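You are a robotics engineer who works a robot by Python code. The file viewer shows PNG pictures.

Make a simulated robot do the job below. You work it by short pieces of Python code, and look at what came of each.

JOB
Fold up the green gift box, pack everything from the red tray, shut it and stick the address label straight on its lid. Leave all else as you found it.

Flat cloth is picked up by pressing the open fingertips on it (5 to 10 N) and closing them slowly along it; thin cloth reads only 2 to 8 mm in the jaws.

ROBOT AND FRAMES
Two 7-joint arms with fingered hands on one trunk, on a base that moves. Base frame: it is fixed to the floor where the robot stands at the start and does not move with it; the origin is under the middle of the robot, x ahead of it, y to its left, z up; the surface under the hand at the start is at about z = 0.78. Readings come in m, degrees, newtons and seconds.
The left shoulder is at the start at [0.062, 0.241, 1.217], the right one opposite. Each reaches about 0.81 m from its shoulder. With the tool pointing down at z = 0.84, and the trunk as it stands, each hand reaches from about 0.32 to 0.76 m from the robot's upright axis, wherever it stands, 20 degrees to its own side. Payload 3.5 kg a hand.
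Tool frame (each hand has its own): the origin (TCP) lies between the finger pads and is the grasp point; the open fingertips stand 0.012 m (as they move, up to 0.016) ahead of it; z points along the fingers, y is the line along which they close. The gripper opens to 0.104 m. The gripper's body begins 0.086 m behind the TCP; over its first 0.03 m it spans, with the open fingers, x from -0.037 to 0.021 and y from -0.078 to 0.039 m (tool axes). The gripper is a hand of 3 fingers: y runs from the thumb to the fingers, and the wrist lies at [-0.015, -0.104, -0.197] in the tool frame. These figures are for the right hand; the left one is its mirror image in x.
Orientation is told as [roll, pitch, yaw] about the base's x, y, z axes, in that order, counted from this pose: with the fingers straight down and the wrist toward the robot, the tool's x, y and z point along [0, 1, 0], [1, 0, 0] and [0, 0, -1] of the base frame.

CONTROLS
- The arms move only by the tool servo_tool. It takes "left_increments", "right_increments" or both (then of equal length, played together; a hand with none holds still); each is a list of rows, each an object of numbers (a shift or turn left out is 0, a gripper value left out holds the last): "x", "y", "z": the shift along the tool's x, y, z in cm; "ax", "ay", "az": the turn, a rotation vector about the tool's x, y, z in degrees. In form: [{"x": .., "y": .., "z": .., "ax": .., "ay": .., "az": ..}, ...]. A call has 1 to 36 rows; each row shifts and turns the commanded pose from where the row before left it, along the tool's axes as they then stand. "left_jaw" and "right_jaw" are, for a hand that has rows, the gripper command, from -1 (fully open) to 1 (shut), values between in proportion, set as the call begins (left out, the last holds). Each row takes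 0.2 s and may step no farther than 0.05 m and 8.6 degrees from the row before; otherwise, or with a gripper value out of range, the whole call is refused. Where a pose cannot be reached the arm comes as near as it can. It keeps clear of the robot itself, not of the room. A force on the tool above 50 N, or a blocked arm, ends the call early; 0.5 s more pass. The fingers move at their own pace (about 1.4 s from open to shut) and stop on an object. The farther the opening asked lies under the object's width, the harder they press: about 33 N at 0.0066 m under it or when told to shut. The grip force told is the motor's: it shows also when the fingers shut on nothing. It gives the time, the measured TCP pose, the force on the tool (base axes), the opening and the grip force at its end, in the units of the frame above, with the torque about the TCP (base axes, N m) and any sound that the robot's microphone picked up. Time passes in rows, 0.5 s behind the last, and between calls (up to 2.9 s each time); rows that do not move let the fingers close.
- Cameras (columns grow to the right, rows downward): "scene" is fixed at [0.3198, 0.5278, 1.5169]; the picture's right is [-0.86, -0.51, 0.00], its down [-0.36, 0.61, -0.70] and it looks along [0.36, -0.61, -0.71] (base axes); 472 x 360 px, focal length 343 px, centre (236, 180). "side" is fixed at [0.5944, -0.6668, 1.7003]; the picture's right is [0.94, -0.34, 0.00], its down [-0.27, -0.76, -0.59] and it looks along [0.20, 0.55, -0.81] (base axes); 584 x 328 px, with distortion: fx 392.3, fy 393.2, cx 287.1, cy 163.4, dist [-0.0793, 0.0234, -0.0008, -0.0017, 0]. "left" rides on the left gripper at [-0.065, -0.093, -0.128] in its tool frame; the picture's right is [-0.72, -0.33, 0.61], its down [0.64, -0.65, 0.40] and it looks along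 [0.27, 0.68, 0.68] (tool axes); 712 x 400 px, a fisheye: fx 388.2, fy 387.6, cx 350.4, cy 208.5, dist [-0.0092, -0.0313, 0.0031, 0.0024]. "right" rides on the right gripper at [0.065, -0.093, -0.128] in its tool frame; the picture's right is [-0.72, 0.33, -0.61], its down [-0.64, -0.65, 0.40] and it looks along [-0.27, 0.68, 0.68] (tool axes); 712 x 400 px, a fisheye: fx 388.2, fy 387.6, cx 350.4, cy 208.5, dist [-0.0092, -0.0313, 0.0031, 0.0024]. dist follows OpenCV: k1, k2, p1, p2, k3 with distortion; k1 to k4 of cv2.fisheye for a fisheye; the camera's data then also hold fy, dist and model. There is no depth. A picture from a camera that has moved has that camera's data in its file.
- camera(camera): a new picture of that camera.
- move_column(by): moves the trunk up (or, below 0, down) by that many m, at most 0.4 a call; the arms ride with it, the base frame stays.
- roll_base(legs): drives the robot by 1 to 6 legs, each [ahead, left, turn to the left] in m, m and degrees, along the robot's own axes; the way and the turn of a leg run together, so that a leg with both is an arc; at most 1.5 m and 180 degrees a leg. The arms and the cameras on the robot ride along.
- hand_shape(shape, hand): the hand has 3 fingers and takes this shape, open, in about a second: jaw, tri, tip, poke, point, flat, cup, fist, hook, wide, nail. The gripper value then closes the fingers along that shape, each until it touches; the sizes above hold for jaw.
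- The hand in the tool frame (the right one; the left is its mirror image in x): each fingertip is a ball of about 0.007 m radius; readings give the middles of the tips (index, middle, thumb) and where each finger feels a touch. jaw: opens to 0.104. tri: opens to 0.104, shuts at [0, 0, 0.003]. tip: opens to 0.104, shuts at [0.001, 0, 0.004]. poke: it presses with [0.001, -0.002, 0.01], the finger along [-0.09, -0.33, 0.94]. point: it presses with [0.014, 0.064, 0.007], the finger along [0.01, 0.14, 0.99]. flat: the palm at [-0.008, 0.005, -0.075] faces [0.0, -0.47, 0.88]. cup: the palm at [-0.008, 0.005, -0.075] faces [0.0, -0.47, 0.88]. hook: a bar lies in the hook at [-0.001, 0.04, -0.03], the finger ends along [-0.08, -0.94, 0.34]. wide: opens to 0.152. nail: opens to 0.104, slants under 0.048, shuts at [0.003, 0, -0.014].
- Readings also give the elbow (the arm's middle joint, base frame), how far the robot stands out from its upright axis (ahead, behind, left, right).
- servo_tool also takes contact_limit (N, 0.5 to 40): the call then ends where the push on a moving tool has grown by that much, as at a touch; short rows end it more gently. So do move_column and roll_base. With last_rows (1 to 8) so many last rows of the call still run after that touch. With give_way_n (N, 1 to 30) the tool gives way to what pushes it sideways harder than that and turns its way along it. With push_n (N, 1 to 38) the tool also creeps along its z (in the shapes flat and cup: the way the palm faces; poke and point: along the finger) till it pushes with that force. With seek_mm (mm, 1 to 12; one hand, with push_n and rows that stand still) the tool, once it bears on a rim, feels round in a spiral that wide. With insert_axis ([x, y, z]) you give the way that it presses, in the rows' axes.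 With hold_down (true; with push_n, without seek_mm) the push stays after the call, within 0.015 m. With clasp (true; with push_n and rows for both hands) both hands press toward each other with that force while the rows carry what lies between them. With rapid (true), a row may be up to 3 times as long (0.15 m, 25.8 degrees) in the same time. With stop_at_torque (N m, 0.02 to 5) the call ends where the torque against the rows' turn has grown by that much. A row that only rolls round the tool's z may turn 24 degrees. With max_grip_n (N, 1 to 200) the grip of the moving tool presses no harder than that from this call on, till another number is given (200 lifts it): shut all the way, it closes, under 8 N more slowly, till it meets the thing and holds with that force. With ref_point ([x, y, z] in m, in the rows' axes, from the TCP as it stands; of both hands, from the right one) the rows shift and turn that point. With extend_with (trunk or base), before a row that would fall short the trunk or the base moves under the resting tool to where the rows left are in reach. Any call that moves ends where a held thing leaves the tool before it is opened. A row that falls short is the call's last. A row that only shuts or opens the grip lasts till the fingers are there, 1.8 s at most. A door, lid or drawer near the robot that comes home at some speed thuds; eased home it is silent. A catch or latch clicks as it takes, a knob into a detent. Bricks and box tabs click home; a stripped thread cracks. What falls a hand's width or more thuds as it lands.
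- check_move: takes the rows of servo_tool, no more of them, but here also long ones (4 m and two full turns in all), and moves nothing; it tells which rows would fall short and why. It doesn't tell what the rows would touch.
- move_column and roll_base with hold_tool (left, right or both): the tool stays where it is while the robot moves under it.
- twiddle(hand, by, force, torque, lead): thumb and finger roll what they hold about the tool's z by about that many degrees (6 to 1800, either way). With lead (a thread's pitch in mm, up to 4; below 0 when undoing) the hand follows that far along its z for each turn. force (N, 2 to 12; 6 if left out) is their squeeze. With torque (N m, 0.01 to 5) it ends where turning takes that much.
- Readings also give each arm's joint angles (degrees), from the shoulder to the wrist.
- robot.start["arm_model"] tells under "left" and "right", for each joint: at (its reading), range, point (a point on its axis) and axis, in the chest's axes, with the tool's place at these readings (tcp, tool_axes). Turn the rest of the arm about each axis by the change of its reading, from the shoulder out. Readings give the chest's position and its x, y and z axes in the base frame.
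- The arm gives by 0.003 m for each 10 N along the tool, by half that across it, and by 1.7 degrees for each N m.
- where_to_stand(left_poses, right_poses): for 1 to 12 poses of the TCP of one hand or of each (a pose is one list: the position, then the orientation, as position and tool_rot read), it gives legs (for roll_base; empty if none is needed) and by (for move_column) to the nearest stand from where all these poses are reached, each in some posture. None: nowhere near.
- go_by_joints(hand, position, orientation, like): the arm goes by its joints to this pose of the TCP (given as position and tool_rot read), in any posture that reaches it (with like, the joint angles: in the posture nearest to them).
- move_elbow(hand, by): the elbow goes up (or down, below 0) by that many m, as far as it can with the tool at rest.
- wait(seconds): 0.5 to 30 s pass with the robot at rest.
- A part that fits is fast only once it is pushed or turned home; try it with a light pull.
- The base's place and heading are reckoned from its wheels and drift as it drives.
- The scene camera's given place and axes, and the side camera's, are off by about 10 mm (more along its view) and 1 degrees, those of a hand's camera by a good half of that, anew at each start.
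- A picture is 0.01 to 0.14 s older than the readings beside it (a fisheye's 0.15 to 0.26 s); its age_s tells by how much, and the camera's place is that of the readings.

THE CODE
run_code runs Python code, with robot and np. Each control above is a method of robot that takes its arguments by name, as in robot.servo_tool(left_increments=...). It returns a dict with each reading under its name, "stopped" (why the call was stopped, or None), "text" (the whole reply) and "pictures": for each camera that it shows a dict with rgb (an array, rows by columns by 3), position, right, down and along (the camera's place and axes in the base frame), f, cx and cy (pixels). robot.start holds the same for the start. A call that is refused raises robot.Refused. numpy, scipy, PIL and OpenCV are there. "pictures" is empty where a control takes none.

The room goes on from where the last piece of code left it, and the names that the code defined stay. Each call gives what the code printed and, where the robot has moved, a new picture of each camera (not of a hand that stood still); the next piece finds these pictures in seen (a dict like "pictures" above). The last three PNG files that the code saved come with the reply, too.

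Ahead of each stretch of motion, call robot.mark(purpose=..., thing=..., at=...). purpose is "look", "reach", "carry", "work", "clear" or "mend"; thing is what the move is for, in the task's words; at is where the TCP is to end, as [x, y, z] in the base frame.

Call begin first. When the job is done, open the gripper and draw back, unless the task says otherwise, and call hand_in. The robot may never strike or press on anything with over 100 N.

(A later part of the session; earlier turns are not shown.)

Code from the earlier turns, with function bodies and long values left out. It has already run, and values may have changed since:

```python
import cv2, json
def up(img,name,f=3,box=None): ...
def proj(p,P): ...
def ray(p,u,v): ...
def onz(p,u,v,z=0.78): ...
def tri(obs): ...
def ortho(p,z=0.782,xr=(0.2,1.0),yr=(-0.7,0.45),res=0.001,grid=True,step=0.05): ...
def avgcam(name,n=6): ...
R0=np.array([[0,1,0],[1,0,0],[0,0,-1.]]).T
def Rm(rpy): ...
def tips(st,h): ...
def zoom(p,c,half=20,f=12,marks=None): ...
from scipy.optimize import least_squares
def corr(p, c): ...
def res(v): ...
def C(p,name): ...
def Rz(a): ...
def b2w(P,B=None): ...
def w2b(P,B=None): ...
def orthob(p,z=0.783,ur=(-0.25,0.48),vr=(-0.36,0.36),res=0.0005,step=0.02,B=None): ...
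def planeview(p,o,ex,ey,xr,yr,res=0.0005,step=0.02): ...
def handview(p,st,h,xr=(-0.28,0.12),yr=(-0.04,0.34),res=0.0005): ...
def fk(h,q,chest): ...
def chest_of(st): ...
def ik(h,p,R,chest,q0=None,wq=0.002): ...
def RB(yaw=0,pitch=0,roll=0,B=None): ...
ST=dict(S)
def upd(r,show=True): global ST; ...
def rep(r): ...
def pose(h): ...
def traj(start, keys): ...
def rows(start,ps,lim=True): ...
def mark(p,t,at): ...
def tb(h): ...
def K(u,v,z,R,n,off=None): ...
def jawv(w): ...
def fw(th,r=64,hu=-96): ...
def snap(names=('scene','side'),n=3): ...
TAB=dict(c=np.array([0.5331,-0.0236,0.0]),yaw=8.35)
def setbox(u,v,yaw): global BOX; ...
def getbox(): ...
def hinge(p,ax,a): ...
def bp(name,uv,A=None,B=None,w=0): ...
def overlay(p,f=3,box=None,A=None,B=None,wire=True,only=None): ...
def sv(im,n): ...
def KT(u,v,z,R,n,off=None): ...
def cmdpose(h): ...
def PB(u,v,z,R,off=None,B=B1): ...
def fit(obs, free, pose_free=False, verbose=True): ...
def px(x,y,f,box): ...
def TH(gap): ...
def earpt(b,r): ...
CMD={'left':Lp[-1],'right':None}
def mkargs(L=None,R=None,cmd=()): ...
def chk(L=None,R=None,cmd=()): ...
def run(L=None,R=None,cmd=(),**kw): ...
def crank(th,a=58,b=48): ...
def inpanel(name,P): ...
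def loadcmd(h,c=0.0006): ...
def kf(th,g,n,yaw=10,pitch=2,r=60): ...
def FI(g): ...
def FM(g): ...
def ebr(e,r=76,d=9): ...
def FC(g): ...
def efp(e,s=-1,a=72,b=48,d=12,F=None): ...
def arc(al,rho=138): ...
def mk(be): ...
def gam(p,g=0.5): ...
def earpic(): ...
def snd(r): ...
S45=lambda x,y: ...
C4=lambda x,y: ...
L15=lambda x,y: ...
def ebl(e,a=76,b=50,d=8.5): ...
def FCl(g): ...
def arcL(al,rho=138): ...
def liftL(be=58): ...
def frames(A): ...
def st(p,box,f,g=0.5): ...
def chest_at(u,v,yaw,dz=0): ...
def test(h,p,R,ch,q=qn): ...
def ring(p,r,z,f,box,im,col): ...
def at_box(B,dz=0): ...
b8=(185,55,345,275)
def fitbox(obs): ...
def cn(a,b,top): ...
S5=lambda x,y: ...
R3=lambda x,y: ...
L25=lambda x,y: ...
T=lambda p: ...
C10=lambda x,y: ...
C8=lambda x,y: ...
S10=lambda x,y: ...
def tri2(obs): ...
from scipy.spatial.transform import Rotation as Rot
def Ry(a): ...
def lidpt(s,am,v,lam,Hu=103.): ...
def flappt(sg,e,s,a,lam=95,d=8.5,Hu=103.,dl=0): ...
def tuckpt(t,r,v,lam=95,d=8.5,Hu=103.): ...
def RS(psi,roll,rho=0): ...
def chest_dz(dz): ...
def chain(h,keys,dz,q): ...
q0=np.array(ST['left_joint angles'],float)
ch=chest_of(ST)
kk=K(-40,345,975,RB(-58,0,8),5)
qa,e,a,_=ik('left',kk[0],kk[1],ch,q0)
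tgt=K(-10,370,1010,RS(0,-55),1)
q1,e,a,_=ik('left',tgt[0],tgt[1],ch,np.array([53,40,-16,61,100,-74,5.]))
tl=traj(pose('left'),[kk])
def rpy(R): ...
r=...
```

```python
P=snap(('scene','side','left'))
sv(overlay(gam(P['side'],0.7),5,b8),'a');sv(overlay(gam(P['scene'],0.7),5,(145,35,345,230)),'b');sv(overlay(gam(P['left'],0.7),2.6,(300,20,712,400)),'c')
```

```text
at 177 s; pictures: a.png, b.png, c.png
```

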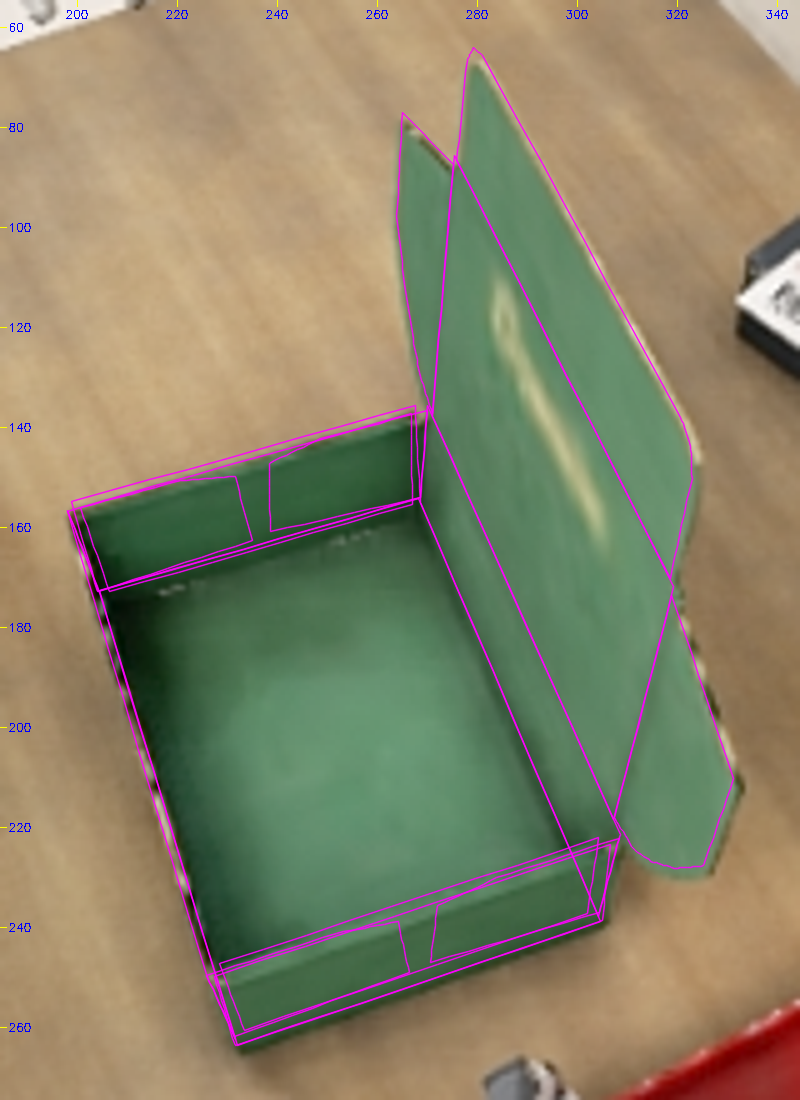

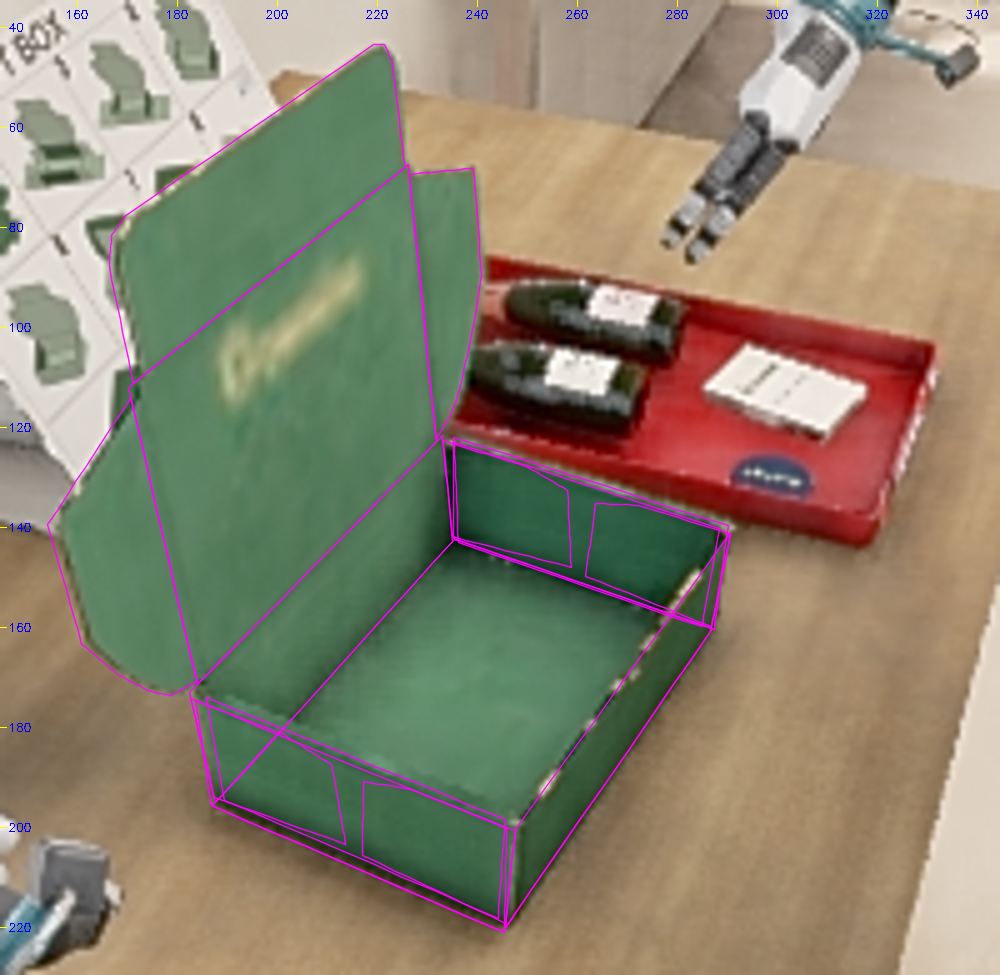

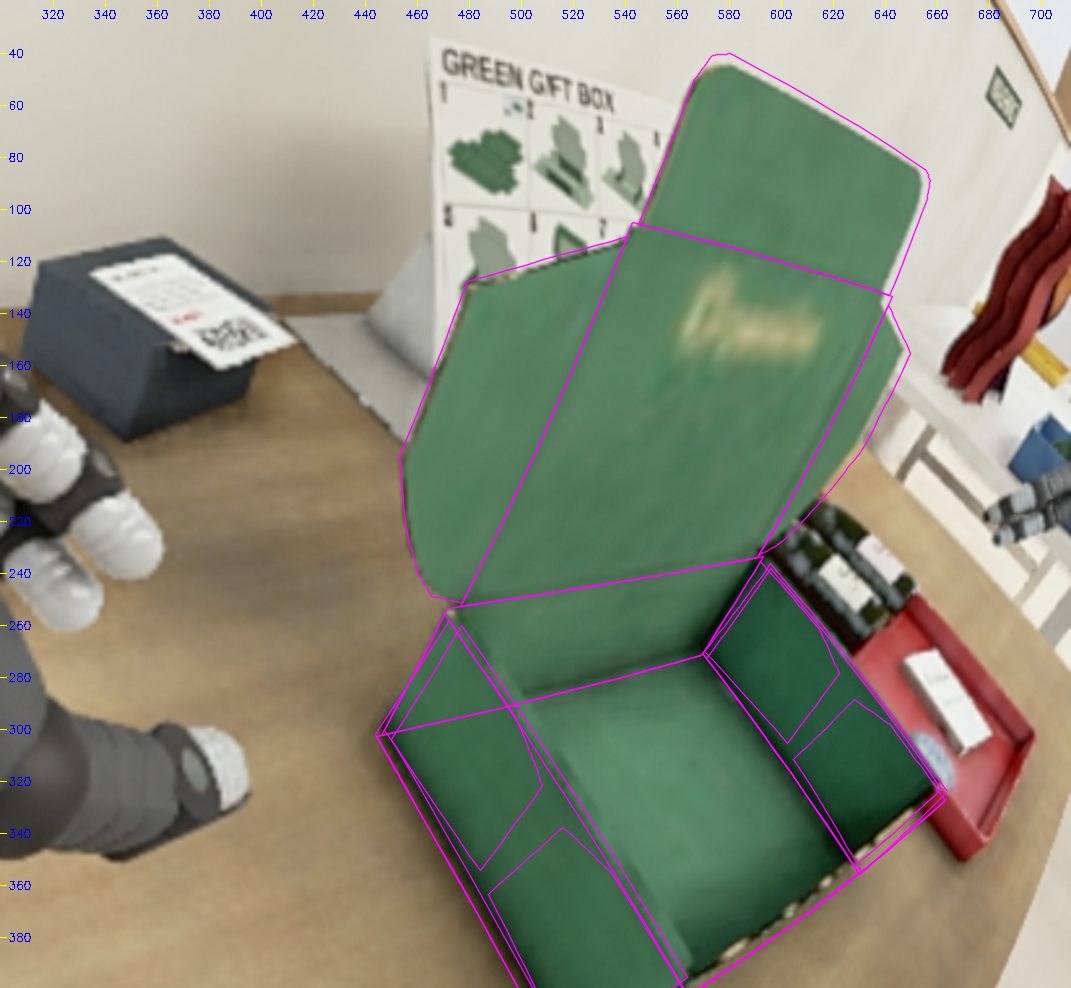

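```python
Rb=RB(76,0,0,TAB)
ks=[KT(47,-541,845,Rb,8)]
tr=traj(pose('right'),ks)
ok=chk(None,traj(pose('right'),ks+[KT(47,-541,794,Rb,4)]))
if ok:
    mark('reach','booklet',b2w([.047,-.541,.794],TAB))
    r=run(None,tr,right_jaw=jawv(98));print(ST['right_fingertips'])
    P=snap(('right','scene'))
    def dr(p,pts,f,box,col=(255,0,255),im=None):
        im=overlay(p,f,box,wire=False) if im is None else im
        for Q in pts:
            Q=np.asarray(Q,float);Q=np.concatenate([np.linspace(Q[i],Q[i+1],8) for i in range(len(Q)-1)])
            q=(proj(p,Q)+0.5-np.array(box[:2]))*f
            cv2.polylines(im,[q.round().astype(np.int32)],False,col,1,cv2.LINE_AA)
        return im
    WT=lambda Q:b2w(np.asarray(Q,float)/1000,TAB)
    WB=lambda Q:b2w(np.asarray(Q,float)/1000)
    bk=WT([(105,-516.6,793.5),(88.3,-590,793.5),(-11,-565,793.5),(5.5,-491.5,793.5),(105,-516.6,793.5)])
    th=np.linspace(0,2*np.pi,25)
    tin=WT(np.c_[28+28.5*np.cos(th),-417+28.5*np.sin(th),th*0+799.5])
    sv(dr(P['right'],[bk,tin],1.8,(0,0,712,400)),'a');sv(dr(P['scene'],[bk,tin],8,(230,60,345,155)),'b')
```

```text
check: every row is in reach
t 180.0 stopped None
  left box [  -8.8  370.  1010.3] rot [-54.8   0.    0.2] F [ 0.5 -1.1  0.1] T [-0.01, 0.02, 0.0] w 0.0368 0.1 q [42, 51, -10, 66, 106, -76, -2]
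  right box [ -36.6 -415.5  847.2] rot [-0.1 -0.1 83.8] F [ 0.1 -0.3  0.4] T [0.02, -0.03, 0.01] w 0.096 0.0 q [29, 68, -34, 85, 108, -68, -80]
   right joints allow a turn about the tool's z of : [40.0, -120.0]
[[0.0059, 0.0562, 0.0041], [-0.0111, 0.0564, 0.0035], [0.0, -0.0569, 0.002]]
at 180 s; pictures: scene, right, side, a.png, b.png
```

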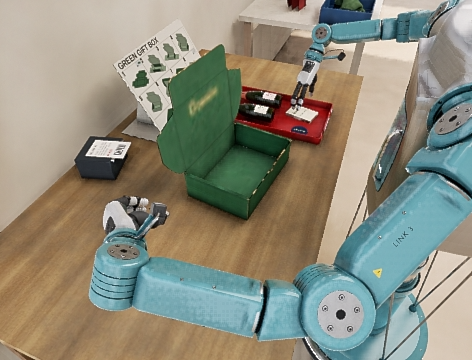

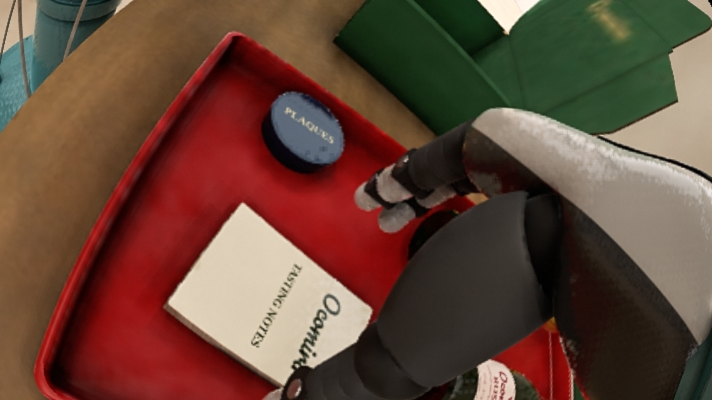

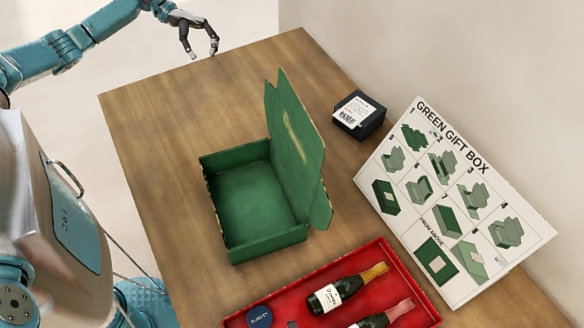

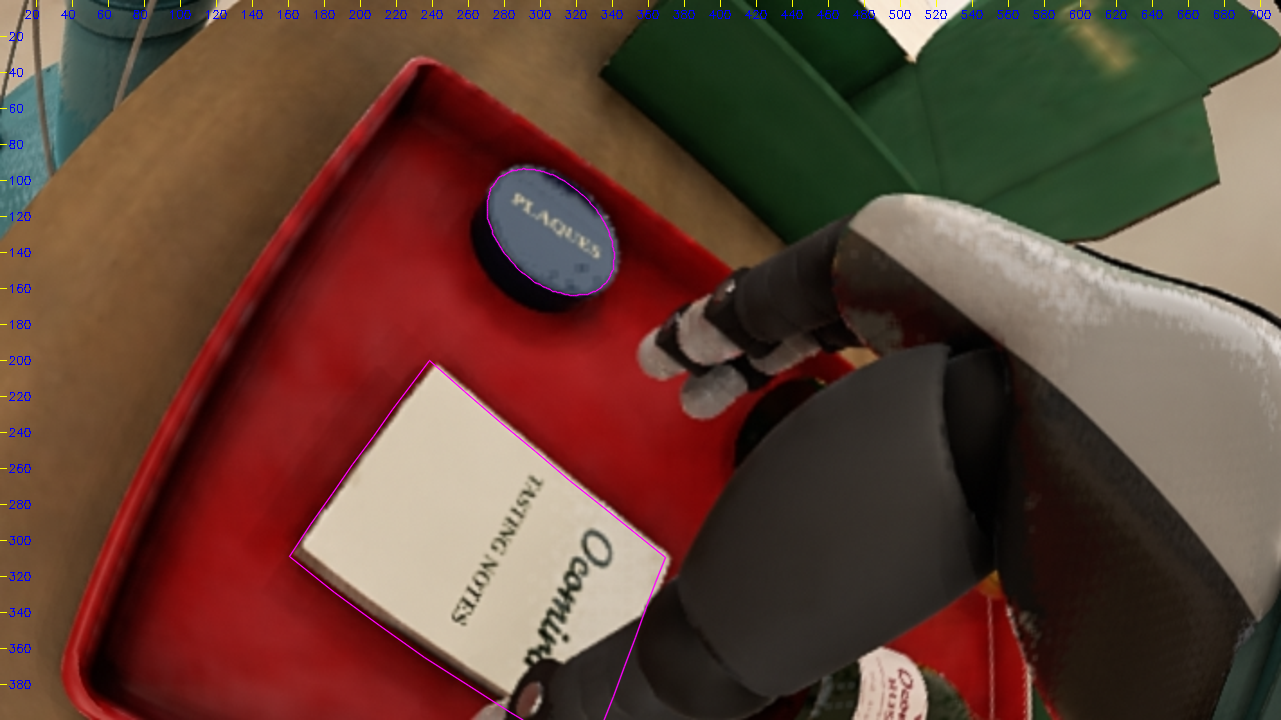

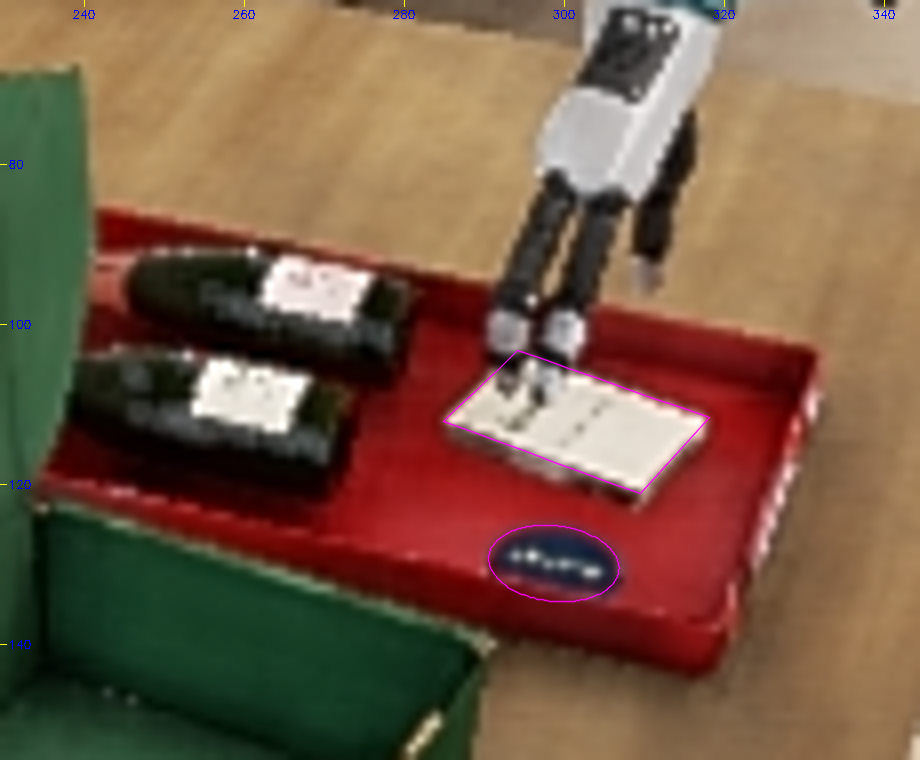

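```python
p=P['right'];f=1.8;bx=(0,0,712,400)
for n,xy,z in[('rim NR',(80,668),.808),('rim NL',(422,72),.808),('floor NR',(150,650),.7835),('bk1',(432,364),.7935),('bk2',(302,544),.7935),('bk3',(668,556),.7935),('bk4',(505,685),.7935)]:
    print(n,T(onz(p,*px(*xy,f,bx),z)))
p=P['scene'];bx=(230,60,345,155)
for n,xy in[('NR',(812,352)),('farR',(110,212))]: print(n,T(onz(p,*px(*xy,8,bx),.808)))
print(T(pose('right')[0]))
```

```text
rim NR [ -49.6 -615.2  808. ]
rim NL [ -46.6 -392.1  808. ]
floor NR [ -36.2 -602.5  783.5]
bk1 [   7.  -492.1  793.5]
bk2 [  -8.9 -560.4  793.5]
bk3 [ 106.3 -515.9  793.5]
bk4 [  56.6 -575.8  793.5]
NR [ -47.7 -615.6  808. ]
farR [ 311.4 -618.5  808. ]
[  48.2 -540.8  847.2]
at 180 s; pictures: none, as the robot has not moved
```

```python
Rb=RB(76.5,0,0,TAB)
r=run(None,traj(pose('right'),[KT(47.5,-538.5,801,Rb,3)]),right_jaw=jawv(94))
r=run(None,traj(CMD['right'],[KT(47.5,-538.5,792,Rb,4)]),cmd=('right',),contact_limit=2.5);snd(r)
print(T(pose('right')[0]),T(tips(ST,'right')))
```

```text
t 181.1 stopped None
  left box [  -8.8  370.  1010.3] rot [-54.8   0.    0.2] F [ 0.4 -0.4  0.5] T [0.0, 0.02, -0.03] w 0.0368 0.1 q [42, 51, -10, 66, 106, -76, -2]
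  right box [ -38.2 -412.6  800.5] rot [ 0.1 -0.3 84.4] F [-0.5  0.3  0.2] T [-0.04, 0.01, -0.01] w 0.0948 0.1 q [27, 63, -35, 80, 106, -66, -85]
   right joints allow a turn about the tool's z of : [40.0, -120.0]
t 182.3 stopped stopped in row 4 (right hand): the force on the tool changed by as much as was asked; the commanded pose now lies on the row's line, as far along as the tool got
  left box [  -8.9  370.1 1010.2] rot [-54.8   0.    0.2] F [ 0.4 -0.  -0.4] T [-0.01, 0.01, 0.01] w 0.0368 0.1 q [42, 51, -10, 66, 106, -76, -2]
  right box [ -37.8 -414.1  796.4] rot [ 0.1 -0.3 84.4] F [0.6 0.1 0.6] T [0.06, 0.01, 0.03] w 0.0942 0.2 q [27, 63, -36, 79, 105, -66, -86]
   right_touch : [None, [-0.0083, 0.0561, 0.0115], None]
   right joints allow a turn about the tool's z of : [40.0, -120.0]
   stopped in row 4 (right hand) : the force on the tool changed by as much as was asked; the commanded pose now lies on the row's line, as far along as the tool got
other: ["stopped in row 4 (right hand): the force on the tool changed by as much as was asked; the commanded pose now lies on the row's line, as far along as the tool got"]
[  47.2 -539.3  796.4] [[  54.1 -485.5  792.5]
 [  70.8 -489.1  793.5]
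 [  34.4 -593.1  793.7]]
at 182 s; pictures: scene, right, side
```

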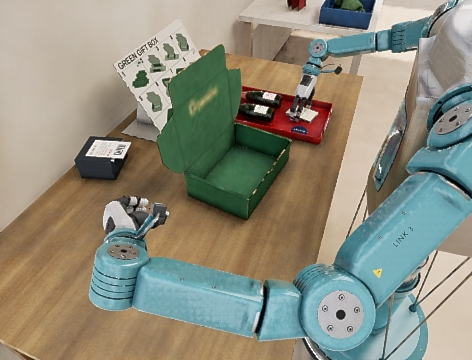

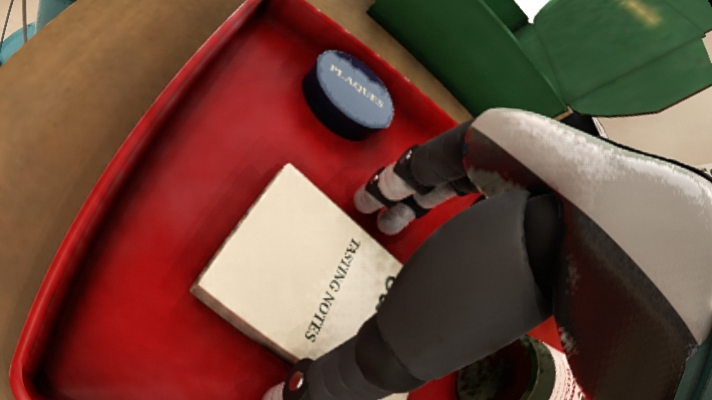

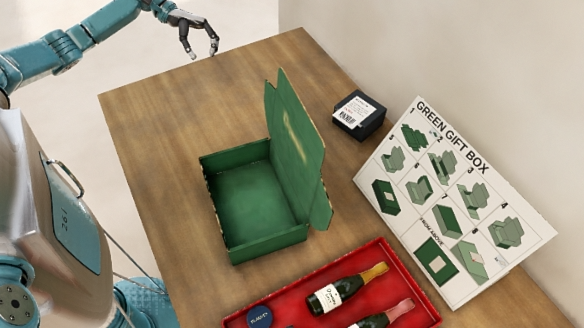

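```python
p,R=pose('right')
r=run(None,[(p,R)]*4,right_jaw=jawv(55),max_grip_n=12,push_n=3);snd(r)
print(T(pose('right')[0]),T(tips(ST,'right')))
sv(st(r['pictures']['right'],(150,120,520,400),3.2,0.7),'a') if 'right' in r['pictures'] else None
```

```text
t 184.1 stopped None
  left box [  -9.   370.1 1010.3] rot [-54.8   0.    0.2] F [ 0.2  0.2 -1. ] T [-0.01, -0.01, 0.01] w 0.0368 0.1 q [42, 51, -10, 66, 106, -76, -2]
  right box [ -38.2 -414.3  796.6] rot [ 0.  -0.4 84.4] F [-0.8  0.1  2.7] T [0.08, 0.01, 0.06] w 0.0652 12.0 q [27, 63, -35, 79, 106, -66, -86]
   left_mean force : [0.11, -0.42, -0.03]
   right_mean force : [-0.23, -0.23, 3.14]
   right_touch : [[0.0063, 0.0342, 0.0041], [-0.0101, 0.0361, 0.007], [0.0006, -0.0366, 0.0039]]
   right joints allow a turn about the tool's z of : [40.0, -120.0]
other: []
[  46.8 -539.4  796.6] [[  50.5 -499.8  793. ]
 [  65.9 -503.7  792.7]
 [  37.7 -579.2  793.4]]
at 184 s; pictures: scene, right, side
```

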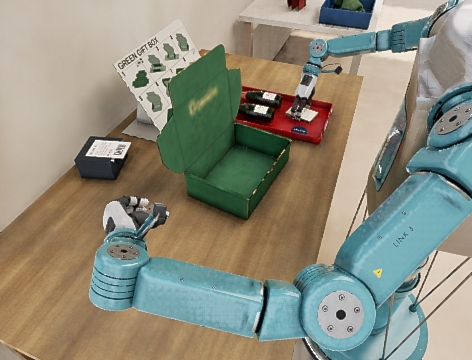

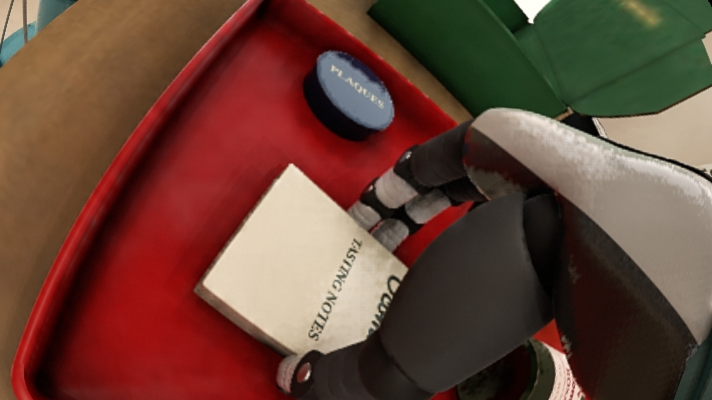

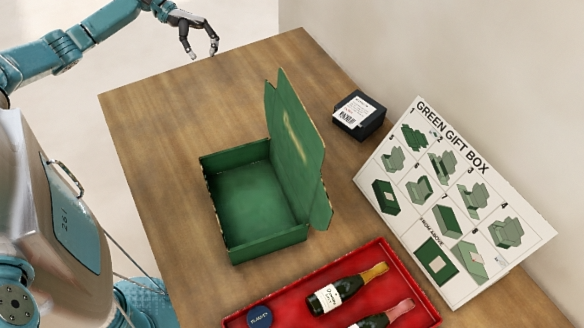

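```python
Rb2=RB(90,0,0)
ks=[K(-37,-408,850,RB(84.5,0,0),4),K(-22,-290,905,RB(86,0,0),4),K(10,-125,910,RB(89,0,0),5),K(26,-62,880,Rb2,3),K(27,-62,806,Rb2,4)]
tr=traj(pose('right'),ks)
print(np.array([w2b(p)*1000 for p,R in tr]).round().astype(int).tolist())
if chk(None,tr):
    mark('carry','booklet',b2w([.027,-.062,.796]))
    r=run(None,tr);snd(r)
```

```text
[[-38, -414, 805], [-38, -413, 819], [-37, -411, 835], [-37, -408, 850], [-35, -394, 866], [-32, -363, 883], [-27, -325, 898], [-22, -290, 905], [-17, -257, 907], [-10, -222, 908], [-3, -186, 909], [4, -153, 910], [10, -125, 910], [17, -97, 905], [23, -73, 893], [26, -62, 880], [26, -62, 863], [27, -62, 840], [27, -62, 819], [27, -62, 806]]
check: every row is in reach
t 188.7 stopped None
  left box [  -8.8  370.  1010.3] rot [-54.8   0.    0.2] F [ 0.5  0.4 -0.2] T [0.01, 0.02, -0.04] w 0.0368 0.0 q [42, 51, -10, 65, 106, -76, -2]
  right box [ 27.7 -61.6 801.7] rot [ 0.   0.2 89.6] F [-0.5 -0.3 -0.1] T [0.03, 0.01, -0.01] w 0.0652 11.8 q [53, 17, -54, 66, 74, -64, -54]
   right_touch : [[0.0059, 0.0343, 0.0032], [-0.0104, 0.0341, 0.0045], [0.0, -0.0362, 0.0025]]
   right joints allow a turn about the tool's z of : [170.0, -30.0]
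other: []
at 189 s; pictures: scene, right, side
```

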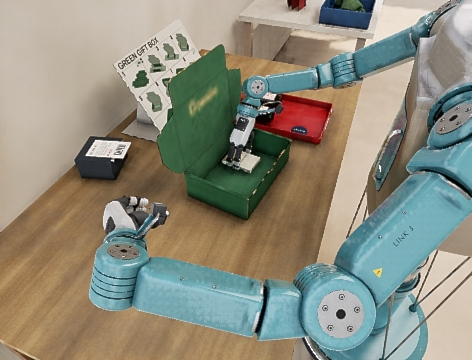

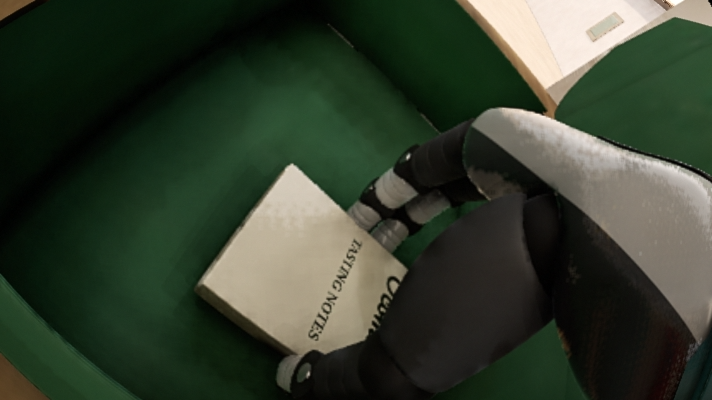

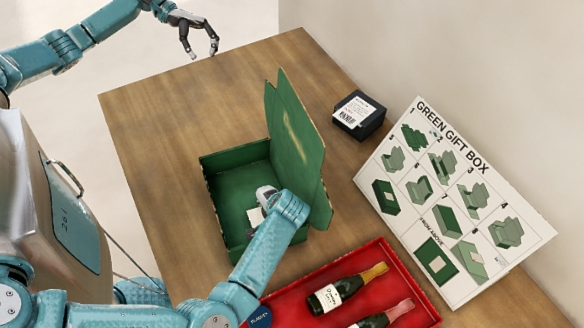

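```python
r=run(None,traj(pose('right'),[K(27.5,-62,793,Rb2,3)]),contact_limit=2.5);snd(r)
p,R=pose('right');z0=w2b(p)[2]*1000;print(z0)
Rt=RB(10,0,0,TAB)
ks=[K(27.5,-62,z0+0.5,Rb2,2),K(26,-62,880,Rb2,4),K(12,-110,905,RB(80,0,0),3),KT(40,-370,895,RB(30,0,0,TAB),7),KT(28,-416,845,Rt,4)]
tr=traj(pose('right'),ks)
print(np.array([w2b(p)*1000 for p,R in tr]).round().astype(int).tolist())
if 794<z0<799 and chk(None,tr):
    mark('reach','tin',b2w([.028,-.416,.797],TAB))
    r=run(None,tr,right_jaw=jawv(80));snd(r)
    P=snap(('right','scene'))
    sv(dr(P['right'],[tin],1.8,(0,0,712,400)),'a')
```

```text
t 190.0 stopped stopped in row 3 (right hand): the force on the tool changed by as much as was asked; the commanded pose now lies on the row's line, as far along as the tool got
  left box [  -8.9  370.  1010.3] rot [-54.8   0.    0.2] F [-0.4  0.  -0.1] T [0.0, -0.03, 0.01] w 0.0368 0.1 q [42, 51, -10, 65, 106, -76, -2]
  right box [ 29.  -60.5 795.6] rot [ 0.   0.2 90.1] F [-0.3 -0.7  0.6] T [0.07, -0.02, 0.0] w 0.0651 12.2 q [53, 17, -54, 64, 74, -64, -55]
   right_touch : [[0.0059, 0.0344, 0.0047], [-0.0112, 0.0351, 0.0056], [0.0003, -0.0365, 0.0028]]
   right joints allow a turn about the tool's z of : [170.0, -30.0]
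   stopped in row 3 (right hand) : the force on the tool changed by as much as was asked; the commanded pose now lies on the row's line, as far along as the tool got
other: ["stopped in row 3 (right hand): the force on the tool changed by as much as was asked; the commanded pose now lies on the row's line, as far along as the tool got"]
795.5999999999999
[[28, -61, 796], [27, -62, 796], [27, -62, 807], [27, -62, 832], [27, -62, 860], [26, -62, 880], [23, -71, 892], [18, -90, 901], [12, -110, 905], [3, -129, 905], [-9, -149, 904], [-24, -171, 903], [-39, -192, 902], [-52, -213, 900], [-63, -231, 898], [-68, -247, 895], [-70, -262, 887], [-72, -277, 871], [-73, -288, 855], [-74, -295, 845]]
check: every row is in reach
t 194.6 stopped None
  left box [  -8.8  370.1 1010.3] rot [-54.8   0.    0.2] F [-0.2  0.9  0.2] T [0.0, 0.01, 0.01] w 0.0368 0.1 q [42, 51, -10, 65, 106, -76, -2]
  right box [ -75.4 -294.8  846.5] rot [ 0.1  0.  17.8] F [ 0.4 -0.6  0.4] T [0.01, 0.01, -0.02] w 0.0803 0.1 q [9, 64, -31, 130, 26, -60, 46]
   right joints allow a turn about the tool's z of : [90.0, -230.0]
other: []
at 195 s; pictures: scene, right, side, a.png
```

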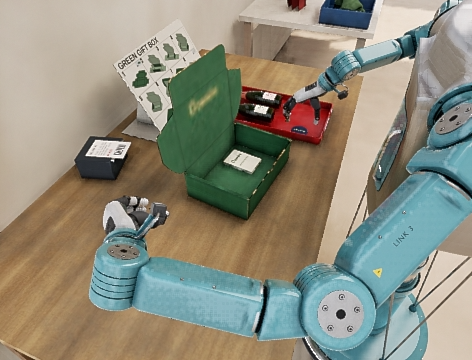

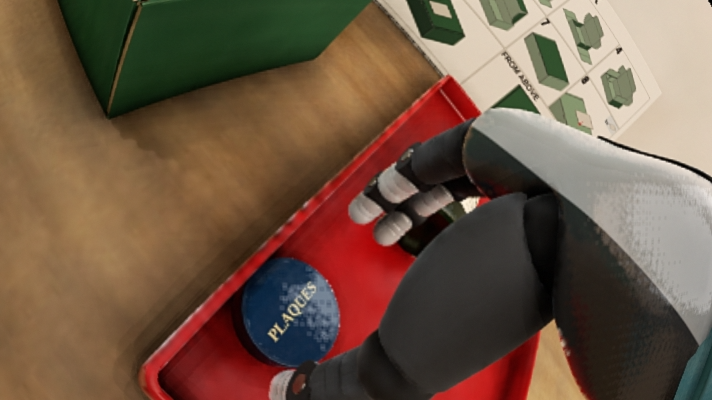

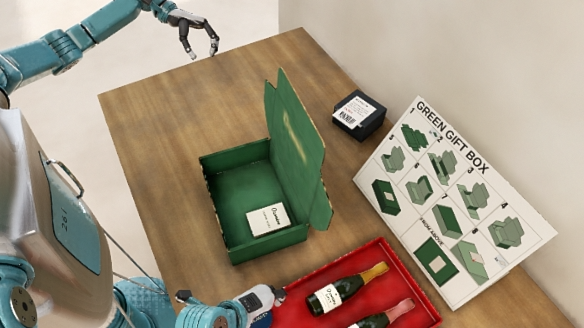

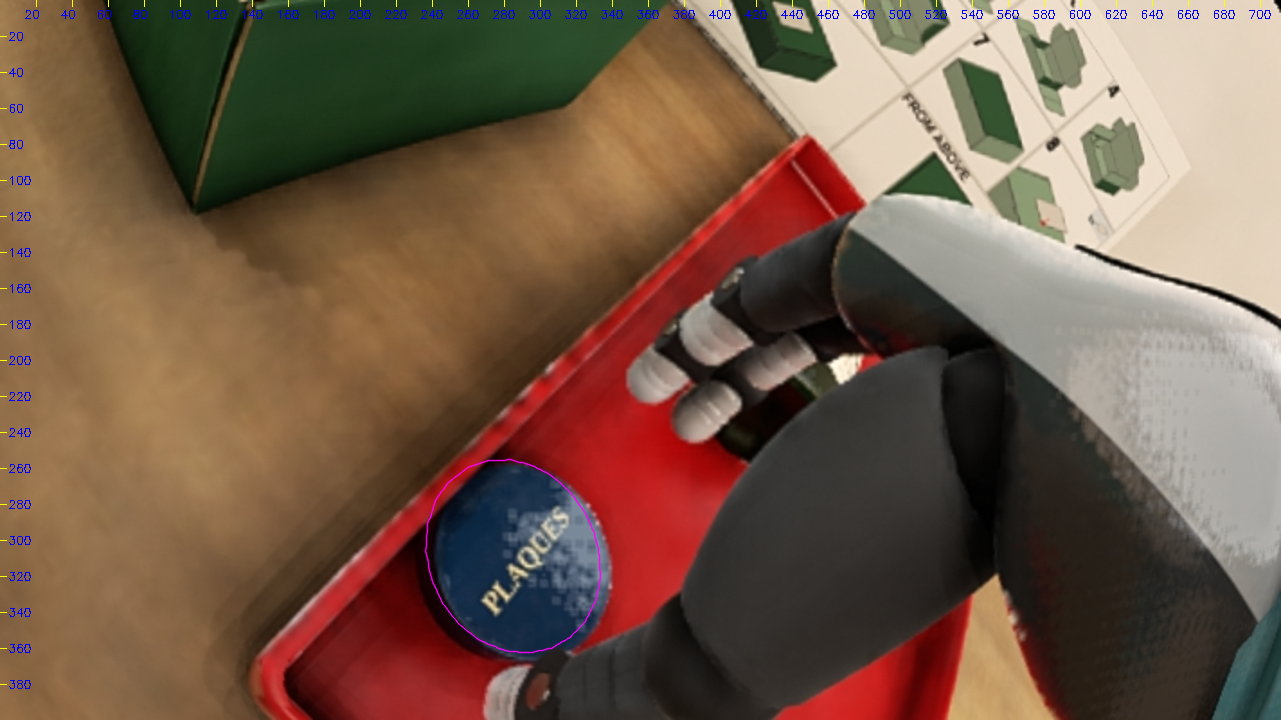

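```python
p=P['right'];f=1.8;bx=(0,0,712,400)
for z in(.7995,.802,.805):
    Q=np.array([T(onz(p,*px(*xy,f,bx),z)) for xy in[(436,545),(510,461),(611,570),(540,660),(580,495),(465,625),(455,485)]])
    s=least_squares(lambda x:np.hypot(Q[:,0]-x[0],Q[:,1]-x[1])-x[2],[28,-417,28]);print(z,s.x.round(1))
r=run(None,traj(pose('right'),[KT(28,-416.5,798.5,Rt,4)]));print(T(tips(ST,'right')))
r=run(None,[CMD['right']]*3,cmd=('right',),right_jaw=jawv(40),max_grip_n=14);print(T(tips(ST,'right')))
```

```text
0.7995 [  29.5 -420.2   29.2]
0.802 [  28.  -419.5   28.8]
0.805 [  26.3 -418.7   28.3]
t 196.3 stopped None
  left box [  -8.8  370.  1010.2] rot [-54.8   0.    0.2] F [-1.   0.6  0.7] T [-0.02, 0.01, 0.02] w 0.0368 0.0 q [42, 51, -10, 65, 106, -76, -2]
  right box [ -72.  -296.3  798.8] rot [ 0.1  0.  17.8] F [ 0.9 -0.7  0.7] T [-0.01, -0.02, -0.03] w 0.0803 0.0 q [6, 59, -34, 123, 21, -54, 44]
   right joints allow a turn about the tool's z of : [100.0, -220.0]
[[  74.  -404.1  794.4]
 [  77.1 -420.1  794.9]
 [ -17.6 -426.4  795.6]]
t 197.9 stopped None
  left box [  -8.8  370.  1010.3] rot [-54.8   0.    0.2] F [ 0.3 -0.3 -0.7] T [0.0, 0.03, -0.03] w 0.0368 0.0 q [42, 51, -10, 65, 106, -76, -2]
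  right box [ -72.2 -296.3  798.9] rot [ 0.1  0.  17.8] F [ 0.4  0.6 -0.8] T [-0.01, -0.01, 0.02] w 0.0494 13.9 q [6, 59, -34, 123, 21, -54, 44]
   left_mean force : [0.01, -0.2, 0.03]
   right_mean force : [-0.15, -0.07, -0.02]
   right_touch : [[0.0044, 0.0269, 0.0047], [-0.0102, 0.0257, 0.0034], [0.0007, -0.0288, 0.0017]]
   right joints allow a turn about the tool's z of : [100.0, -220.0]
[[  58.6 -406.9  795.1]
 [  62.4 -424.4  795. ]
 [  -4.2 -424.   795.3]]
at 198 s; pictures: scene, right, side
```

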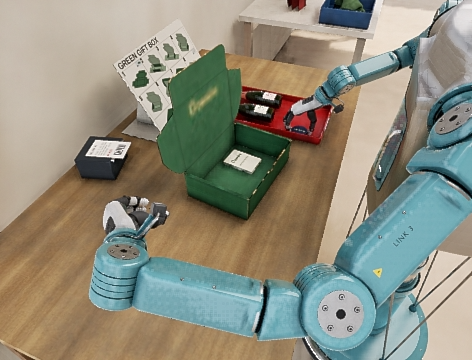

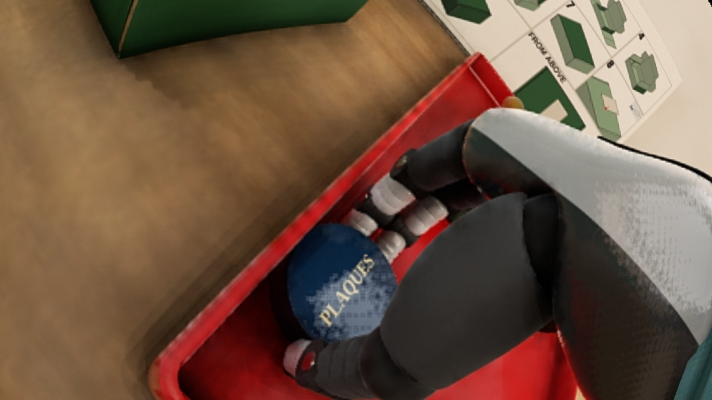

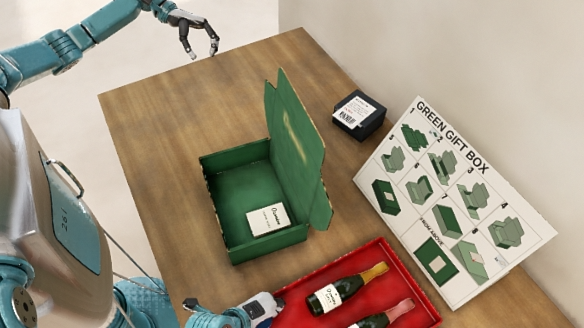

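```python
Rt2=RB(84,0,0)
ks=[K(-72,-297,850,RB(20,0,0),4),K(-66,-235,900,RB(42,0,0),4),K(-54,-125,908,RB(74,0,0),5),K(-54,-60,880,Rt2,3),K(-57,-59,805,Rt2,4)]
tr=traj(pose('right'),ks)
if chk(None,tr):
    mark('carry','tin',b2w([-.057,-.059,.798]))
    r=run(None,tr);snd(r)
    p,R=pose('right')
    if r['stopped'] is None:
        r=run(None,traj((p,R),[K(-57.5,-59,794.5,Rt2,3)]),contact_limit=2.5);snd(r)
```

```text
check: every row is in reach
t 202.3 stopped None
  left box [  -8.7  370.  1010.2] rot [-54.8   0.    0.2] F [ 0.5 -0.  -0.2] T [-0.02, -0.01, 0.03] w 0.0368 0.2 q [42, 51, -10, 65, 106, -76, -2]
  right box [-58.7 -59.  800.8] rot [ 0.1  0.4 84.4] F [-0.4  0.  -0.4] T [-0.02, -0.01, -0.01] w 0.0491 14.4 q [43, 27, -57, 94, 61, -61, -29]
   right_touch : [[0.0049, 0.0273, 0.0046], [-0.0103, 0.0263, 0.0045], [0.0001, -0.029, 0.0016]]
   right joints allow a turn about the tool's z of : [120.0, -150.0]
other: []
t 203.3 stopped None
  left box [  -8.8  370.  1010.3] rot [-54.8   0.    0.2] F [-0.3 -0.4  0.1] T [-0.03, 0.02, 0.02] w 0.0368 0.1 q [42, 51, -10, 65, 106, -76, -2]
  right box [-57.4 -59.5 795.9] rot [-0.2  0.1 84.4] F [-0.5  0.8 -0.4] T [0.01, 0.0, -0.02] w 0.0491 13.9 q [42, 27, -57, 94, 61, -60, -30]
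   right_touch : [[0.0049, 0.0276, 0.0038], [-0.0094, 0.026, 0.0044], [0.0004, -0.0294, 0.0025]]
   right joints allow a turn about the tool's z of : [120.0, -150.0]
other: []
at 203 s; pictures: scene, right, side
```

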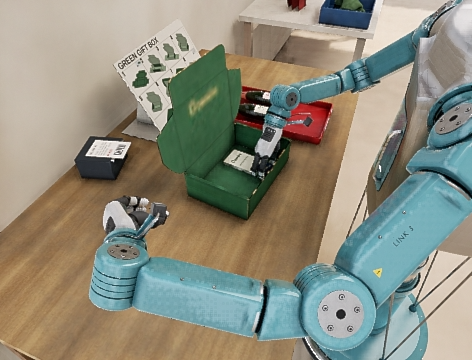

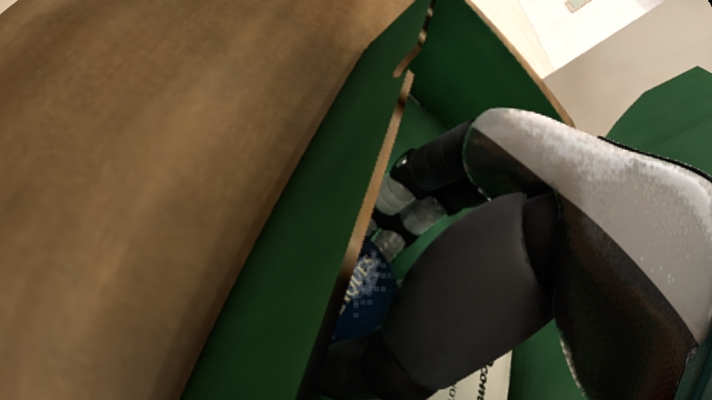

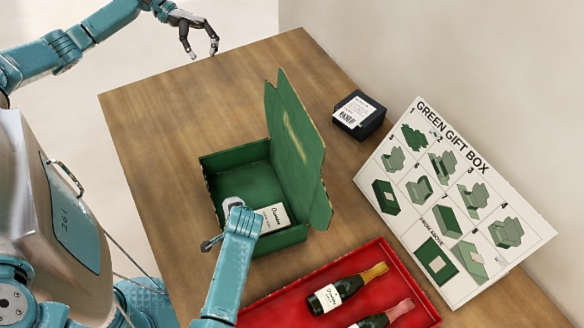

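```python
Rg1=RB(90,-12,-14,TAB);Rp1=RB(0,-12,-14)
q=np.array(ST['right_joint angles'],float)
print('pick');chain('right',[KT(210,-452.5,870,Rg1,1),KT(210,-452.5,812,Rg1,1)],-0.1,q)
print('place');chain('right',[KT(190,-430,915,RB(75,-12,-14,TAB),1),K(0,-150,925,RB(40,-12,-14),1),K(40,40,915,Rp1,1),K(45,40,811,Rp1,1)],-0.1,q)
for R_,u in((Rp1,45),(RB(5,0,-14),-20)):
    p=b2w([u/1000,.04,.811])
    print('cam',(w2b(p+R_@[.065,-.093,-.128])*1000).round(),'body',[(w2b(p+R_@np.array(o))*1000).round().tolist() for o in([.021,-.078,-.086],[-.037,-.078,-.086],[0,.039,-.086],[0,.064,-.04],[0,-.066,-.07])])
ks=[K(-57.4,-59.5,796,Rt2,2),K(-55,-59.5,885,Rt2,4),K(-10,-150,945,RB(90,-4,-5),4),KT(210,-452.5,970,Rg1,7)]
tr=traj(pose('right'),ks)
print(np.array([w2b(p)*1000 for p,R in tr]).round().astype(int).tolist());chk(None,tr)
```

```text
pick
   [61.0, 42.0, -32.0, 60.0, 100.0, -87.0, -90.0] 0.0 0.0 elbow [-179. -465. 1002.]
   [58.0, 40.0, -35.0, 54.0, 101.0, -82.0, -98.0] 0.0 0.0 elbow [-181. -456.  986.]
place
   [53.0, 51.0, -28.0, 87.0, 95.0, -74.0, -62.0] 0.0 0.0 elbow [-215. -504.  997.]
   [44.0, 32.0, -34.0, 132.0, 28.0, -92.0, 18.0] 0.0 0.0 elbow [-209. -422.  921.]
   [70.0, -10.0, -65.0, 79.0, 2.0, -110.0, 61.0] 0.0 0.0 elbow [-151. -189.  999.]
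   [65.0, -8.0, -76.0, 71.0, 3.0, -98.0, 71.0] 0.0 0.0 elbow [-164. -199.  968.]
cam [-69. 134. 898.] body [[-48.0, 81.0, 871.0], [-51.0, 25.0, 885.0], [66.0, 61.0, 901.0], [100.0, 50.0, 862.0], [-34.0, 57.0, 864.0]]
cam [-121.  126.  919.] body [[-101.0, 74.0, 889.0], [-96.0, 18.0, 903.0], [17.0, 64.0, 894.0], [43.0, 55.0, 850.0], [-87.0, 51.0, 879.0]]
[[-57, -60, 796], [-57, -60, 796], [-57, -60, 807], [-57, -59, 832], [-56, -60, 861], [-55, -60, 885], [-50, -69, 903], [-39, -94, 921], [-24, -123, 936], [-10, -150, 945], [6, -174, 951], [25, -201, 956], [46, -228, 961], [67, -254, 965], [86, -277, 968], [102, -295, 969], [112, -306, 970]]
check: every row is in reach
at 203 s; pictures: scene, side
```

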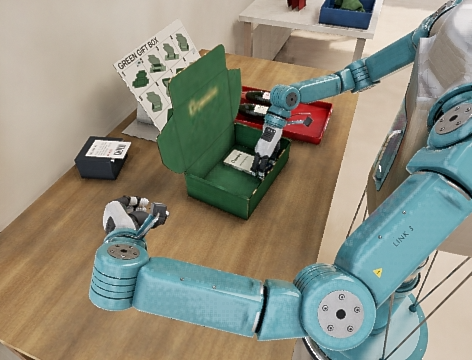

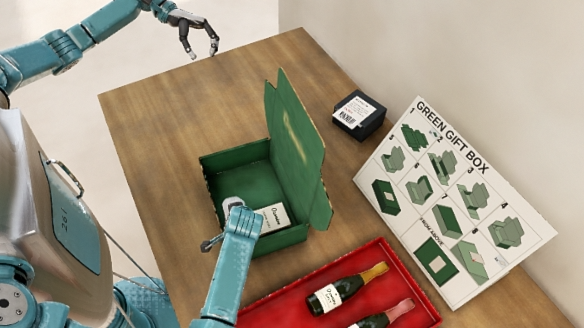

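```python
ks=[K(-57.4,-59.5,796,Rt2,2),K(-55,-59.5,885,Rt2,4),K(-25,-165,930,RB(90,-4,-5),4),K(30,-275,945,RB(95,-9,-10),4),KT(210,-452.5,950,Rg1,4)]
tr=traj(pose('right'),ks)
mark('reach','bottle',b2w([.210,-.4525,.812],TAB))
r=run(None,tr,right_jaw=jawv(74));snd(r)
if r['stopped'] is None:
    r=upd(robot.move_column(by=-0.08));snd(r);print(ST['chest position'],ST['chest axes'],T(pose('right')[0]))
    CMD['right']=None
    P=snap(('right','scene','side'))
    def bottle(u0,v,z=812):
        pr=[(0,27),(95,27),(142,13.5),(216,13.5)]
        out=[WT([(u0+s,v+r_,z) for s,r_ in pr]+[(u0+s,v-r_,z) for s,r_ in pr[::-1]]),WT([(u0,v,z+27),(u0+95,v,z+27)]),WT(np.c_[th*0+u0,v+27*np.cos(th),z+27*np.sin(th)])]
        return out
    bb=bottle(135,-452.5)+bottle(135,-553)
    sv(dr(gam(P['right'],0.6),bb,1.8,(0,0,712,400)),'a');sv(dr(gam(P['side'],0.7),bb,5,(200,150,440,328)),'b')
```

```text
t 207.3 stopped None
  left box [  -8.8  370.1 1010.3] rot [-54.8   0.    0.2] F [-0.2  0.9 -0.5] T [0.04, 0.0, 0.04] w 0.0368 0.0 q [42, 51, -10, 65, 106, -76, -2]
  right box [ 111.4 -307.   949.3] rot [-14.1 -12.1  97.8] F [-0.3 -0.3 -0.4] T [-0.05, -0.01, 0.05] w 0.0746 0.1 q [60, 42, -34, 58, 101, -85, -93]
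   right joints allow a turn about the tool's z of : [240.0, -60.0]
other: []
t 208.8 stopped None
  left box [-11.3 368.8 931.2] rot [-54.6  -0.1   0.1] F [0.3 0.2 0.4] T [0.0, 0.02, 0.05] w 0.0368 0.0 q [38, 46, 6, 73, 97, -83, 2]
  right box [ 109.8 -308.1  870. ] rot [-14.1 -12.1  97.4] F [-0.5  0.2  0.3] T [0.01, -0.02, 0.0] w 0.0746 0.1 q [53, 38, -14, 69, 89, -92, -88]
other: []
[0.261, -0.2026, 1.1405] [[0.9735, 0.1345, -0.185], [-0.1368, 0.9906, 0.0], [0.1832, 0.0253, 0.9827]] [ 207.9 -454.6  870. ]
at 209 s; pictures: scene, right, left, side, a.png, b.png
```

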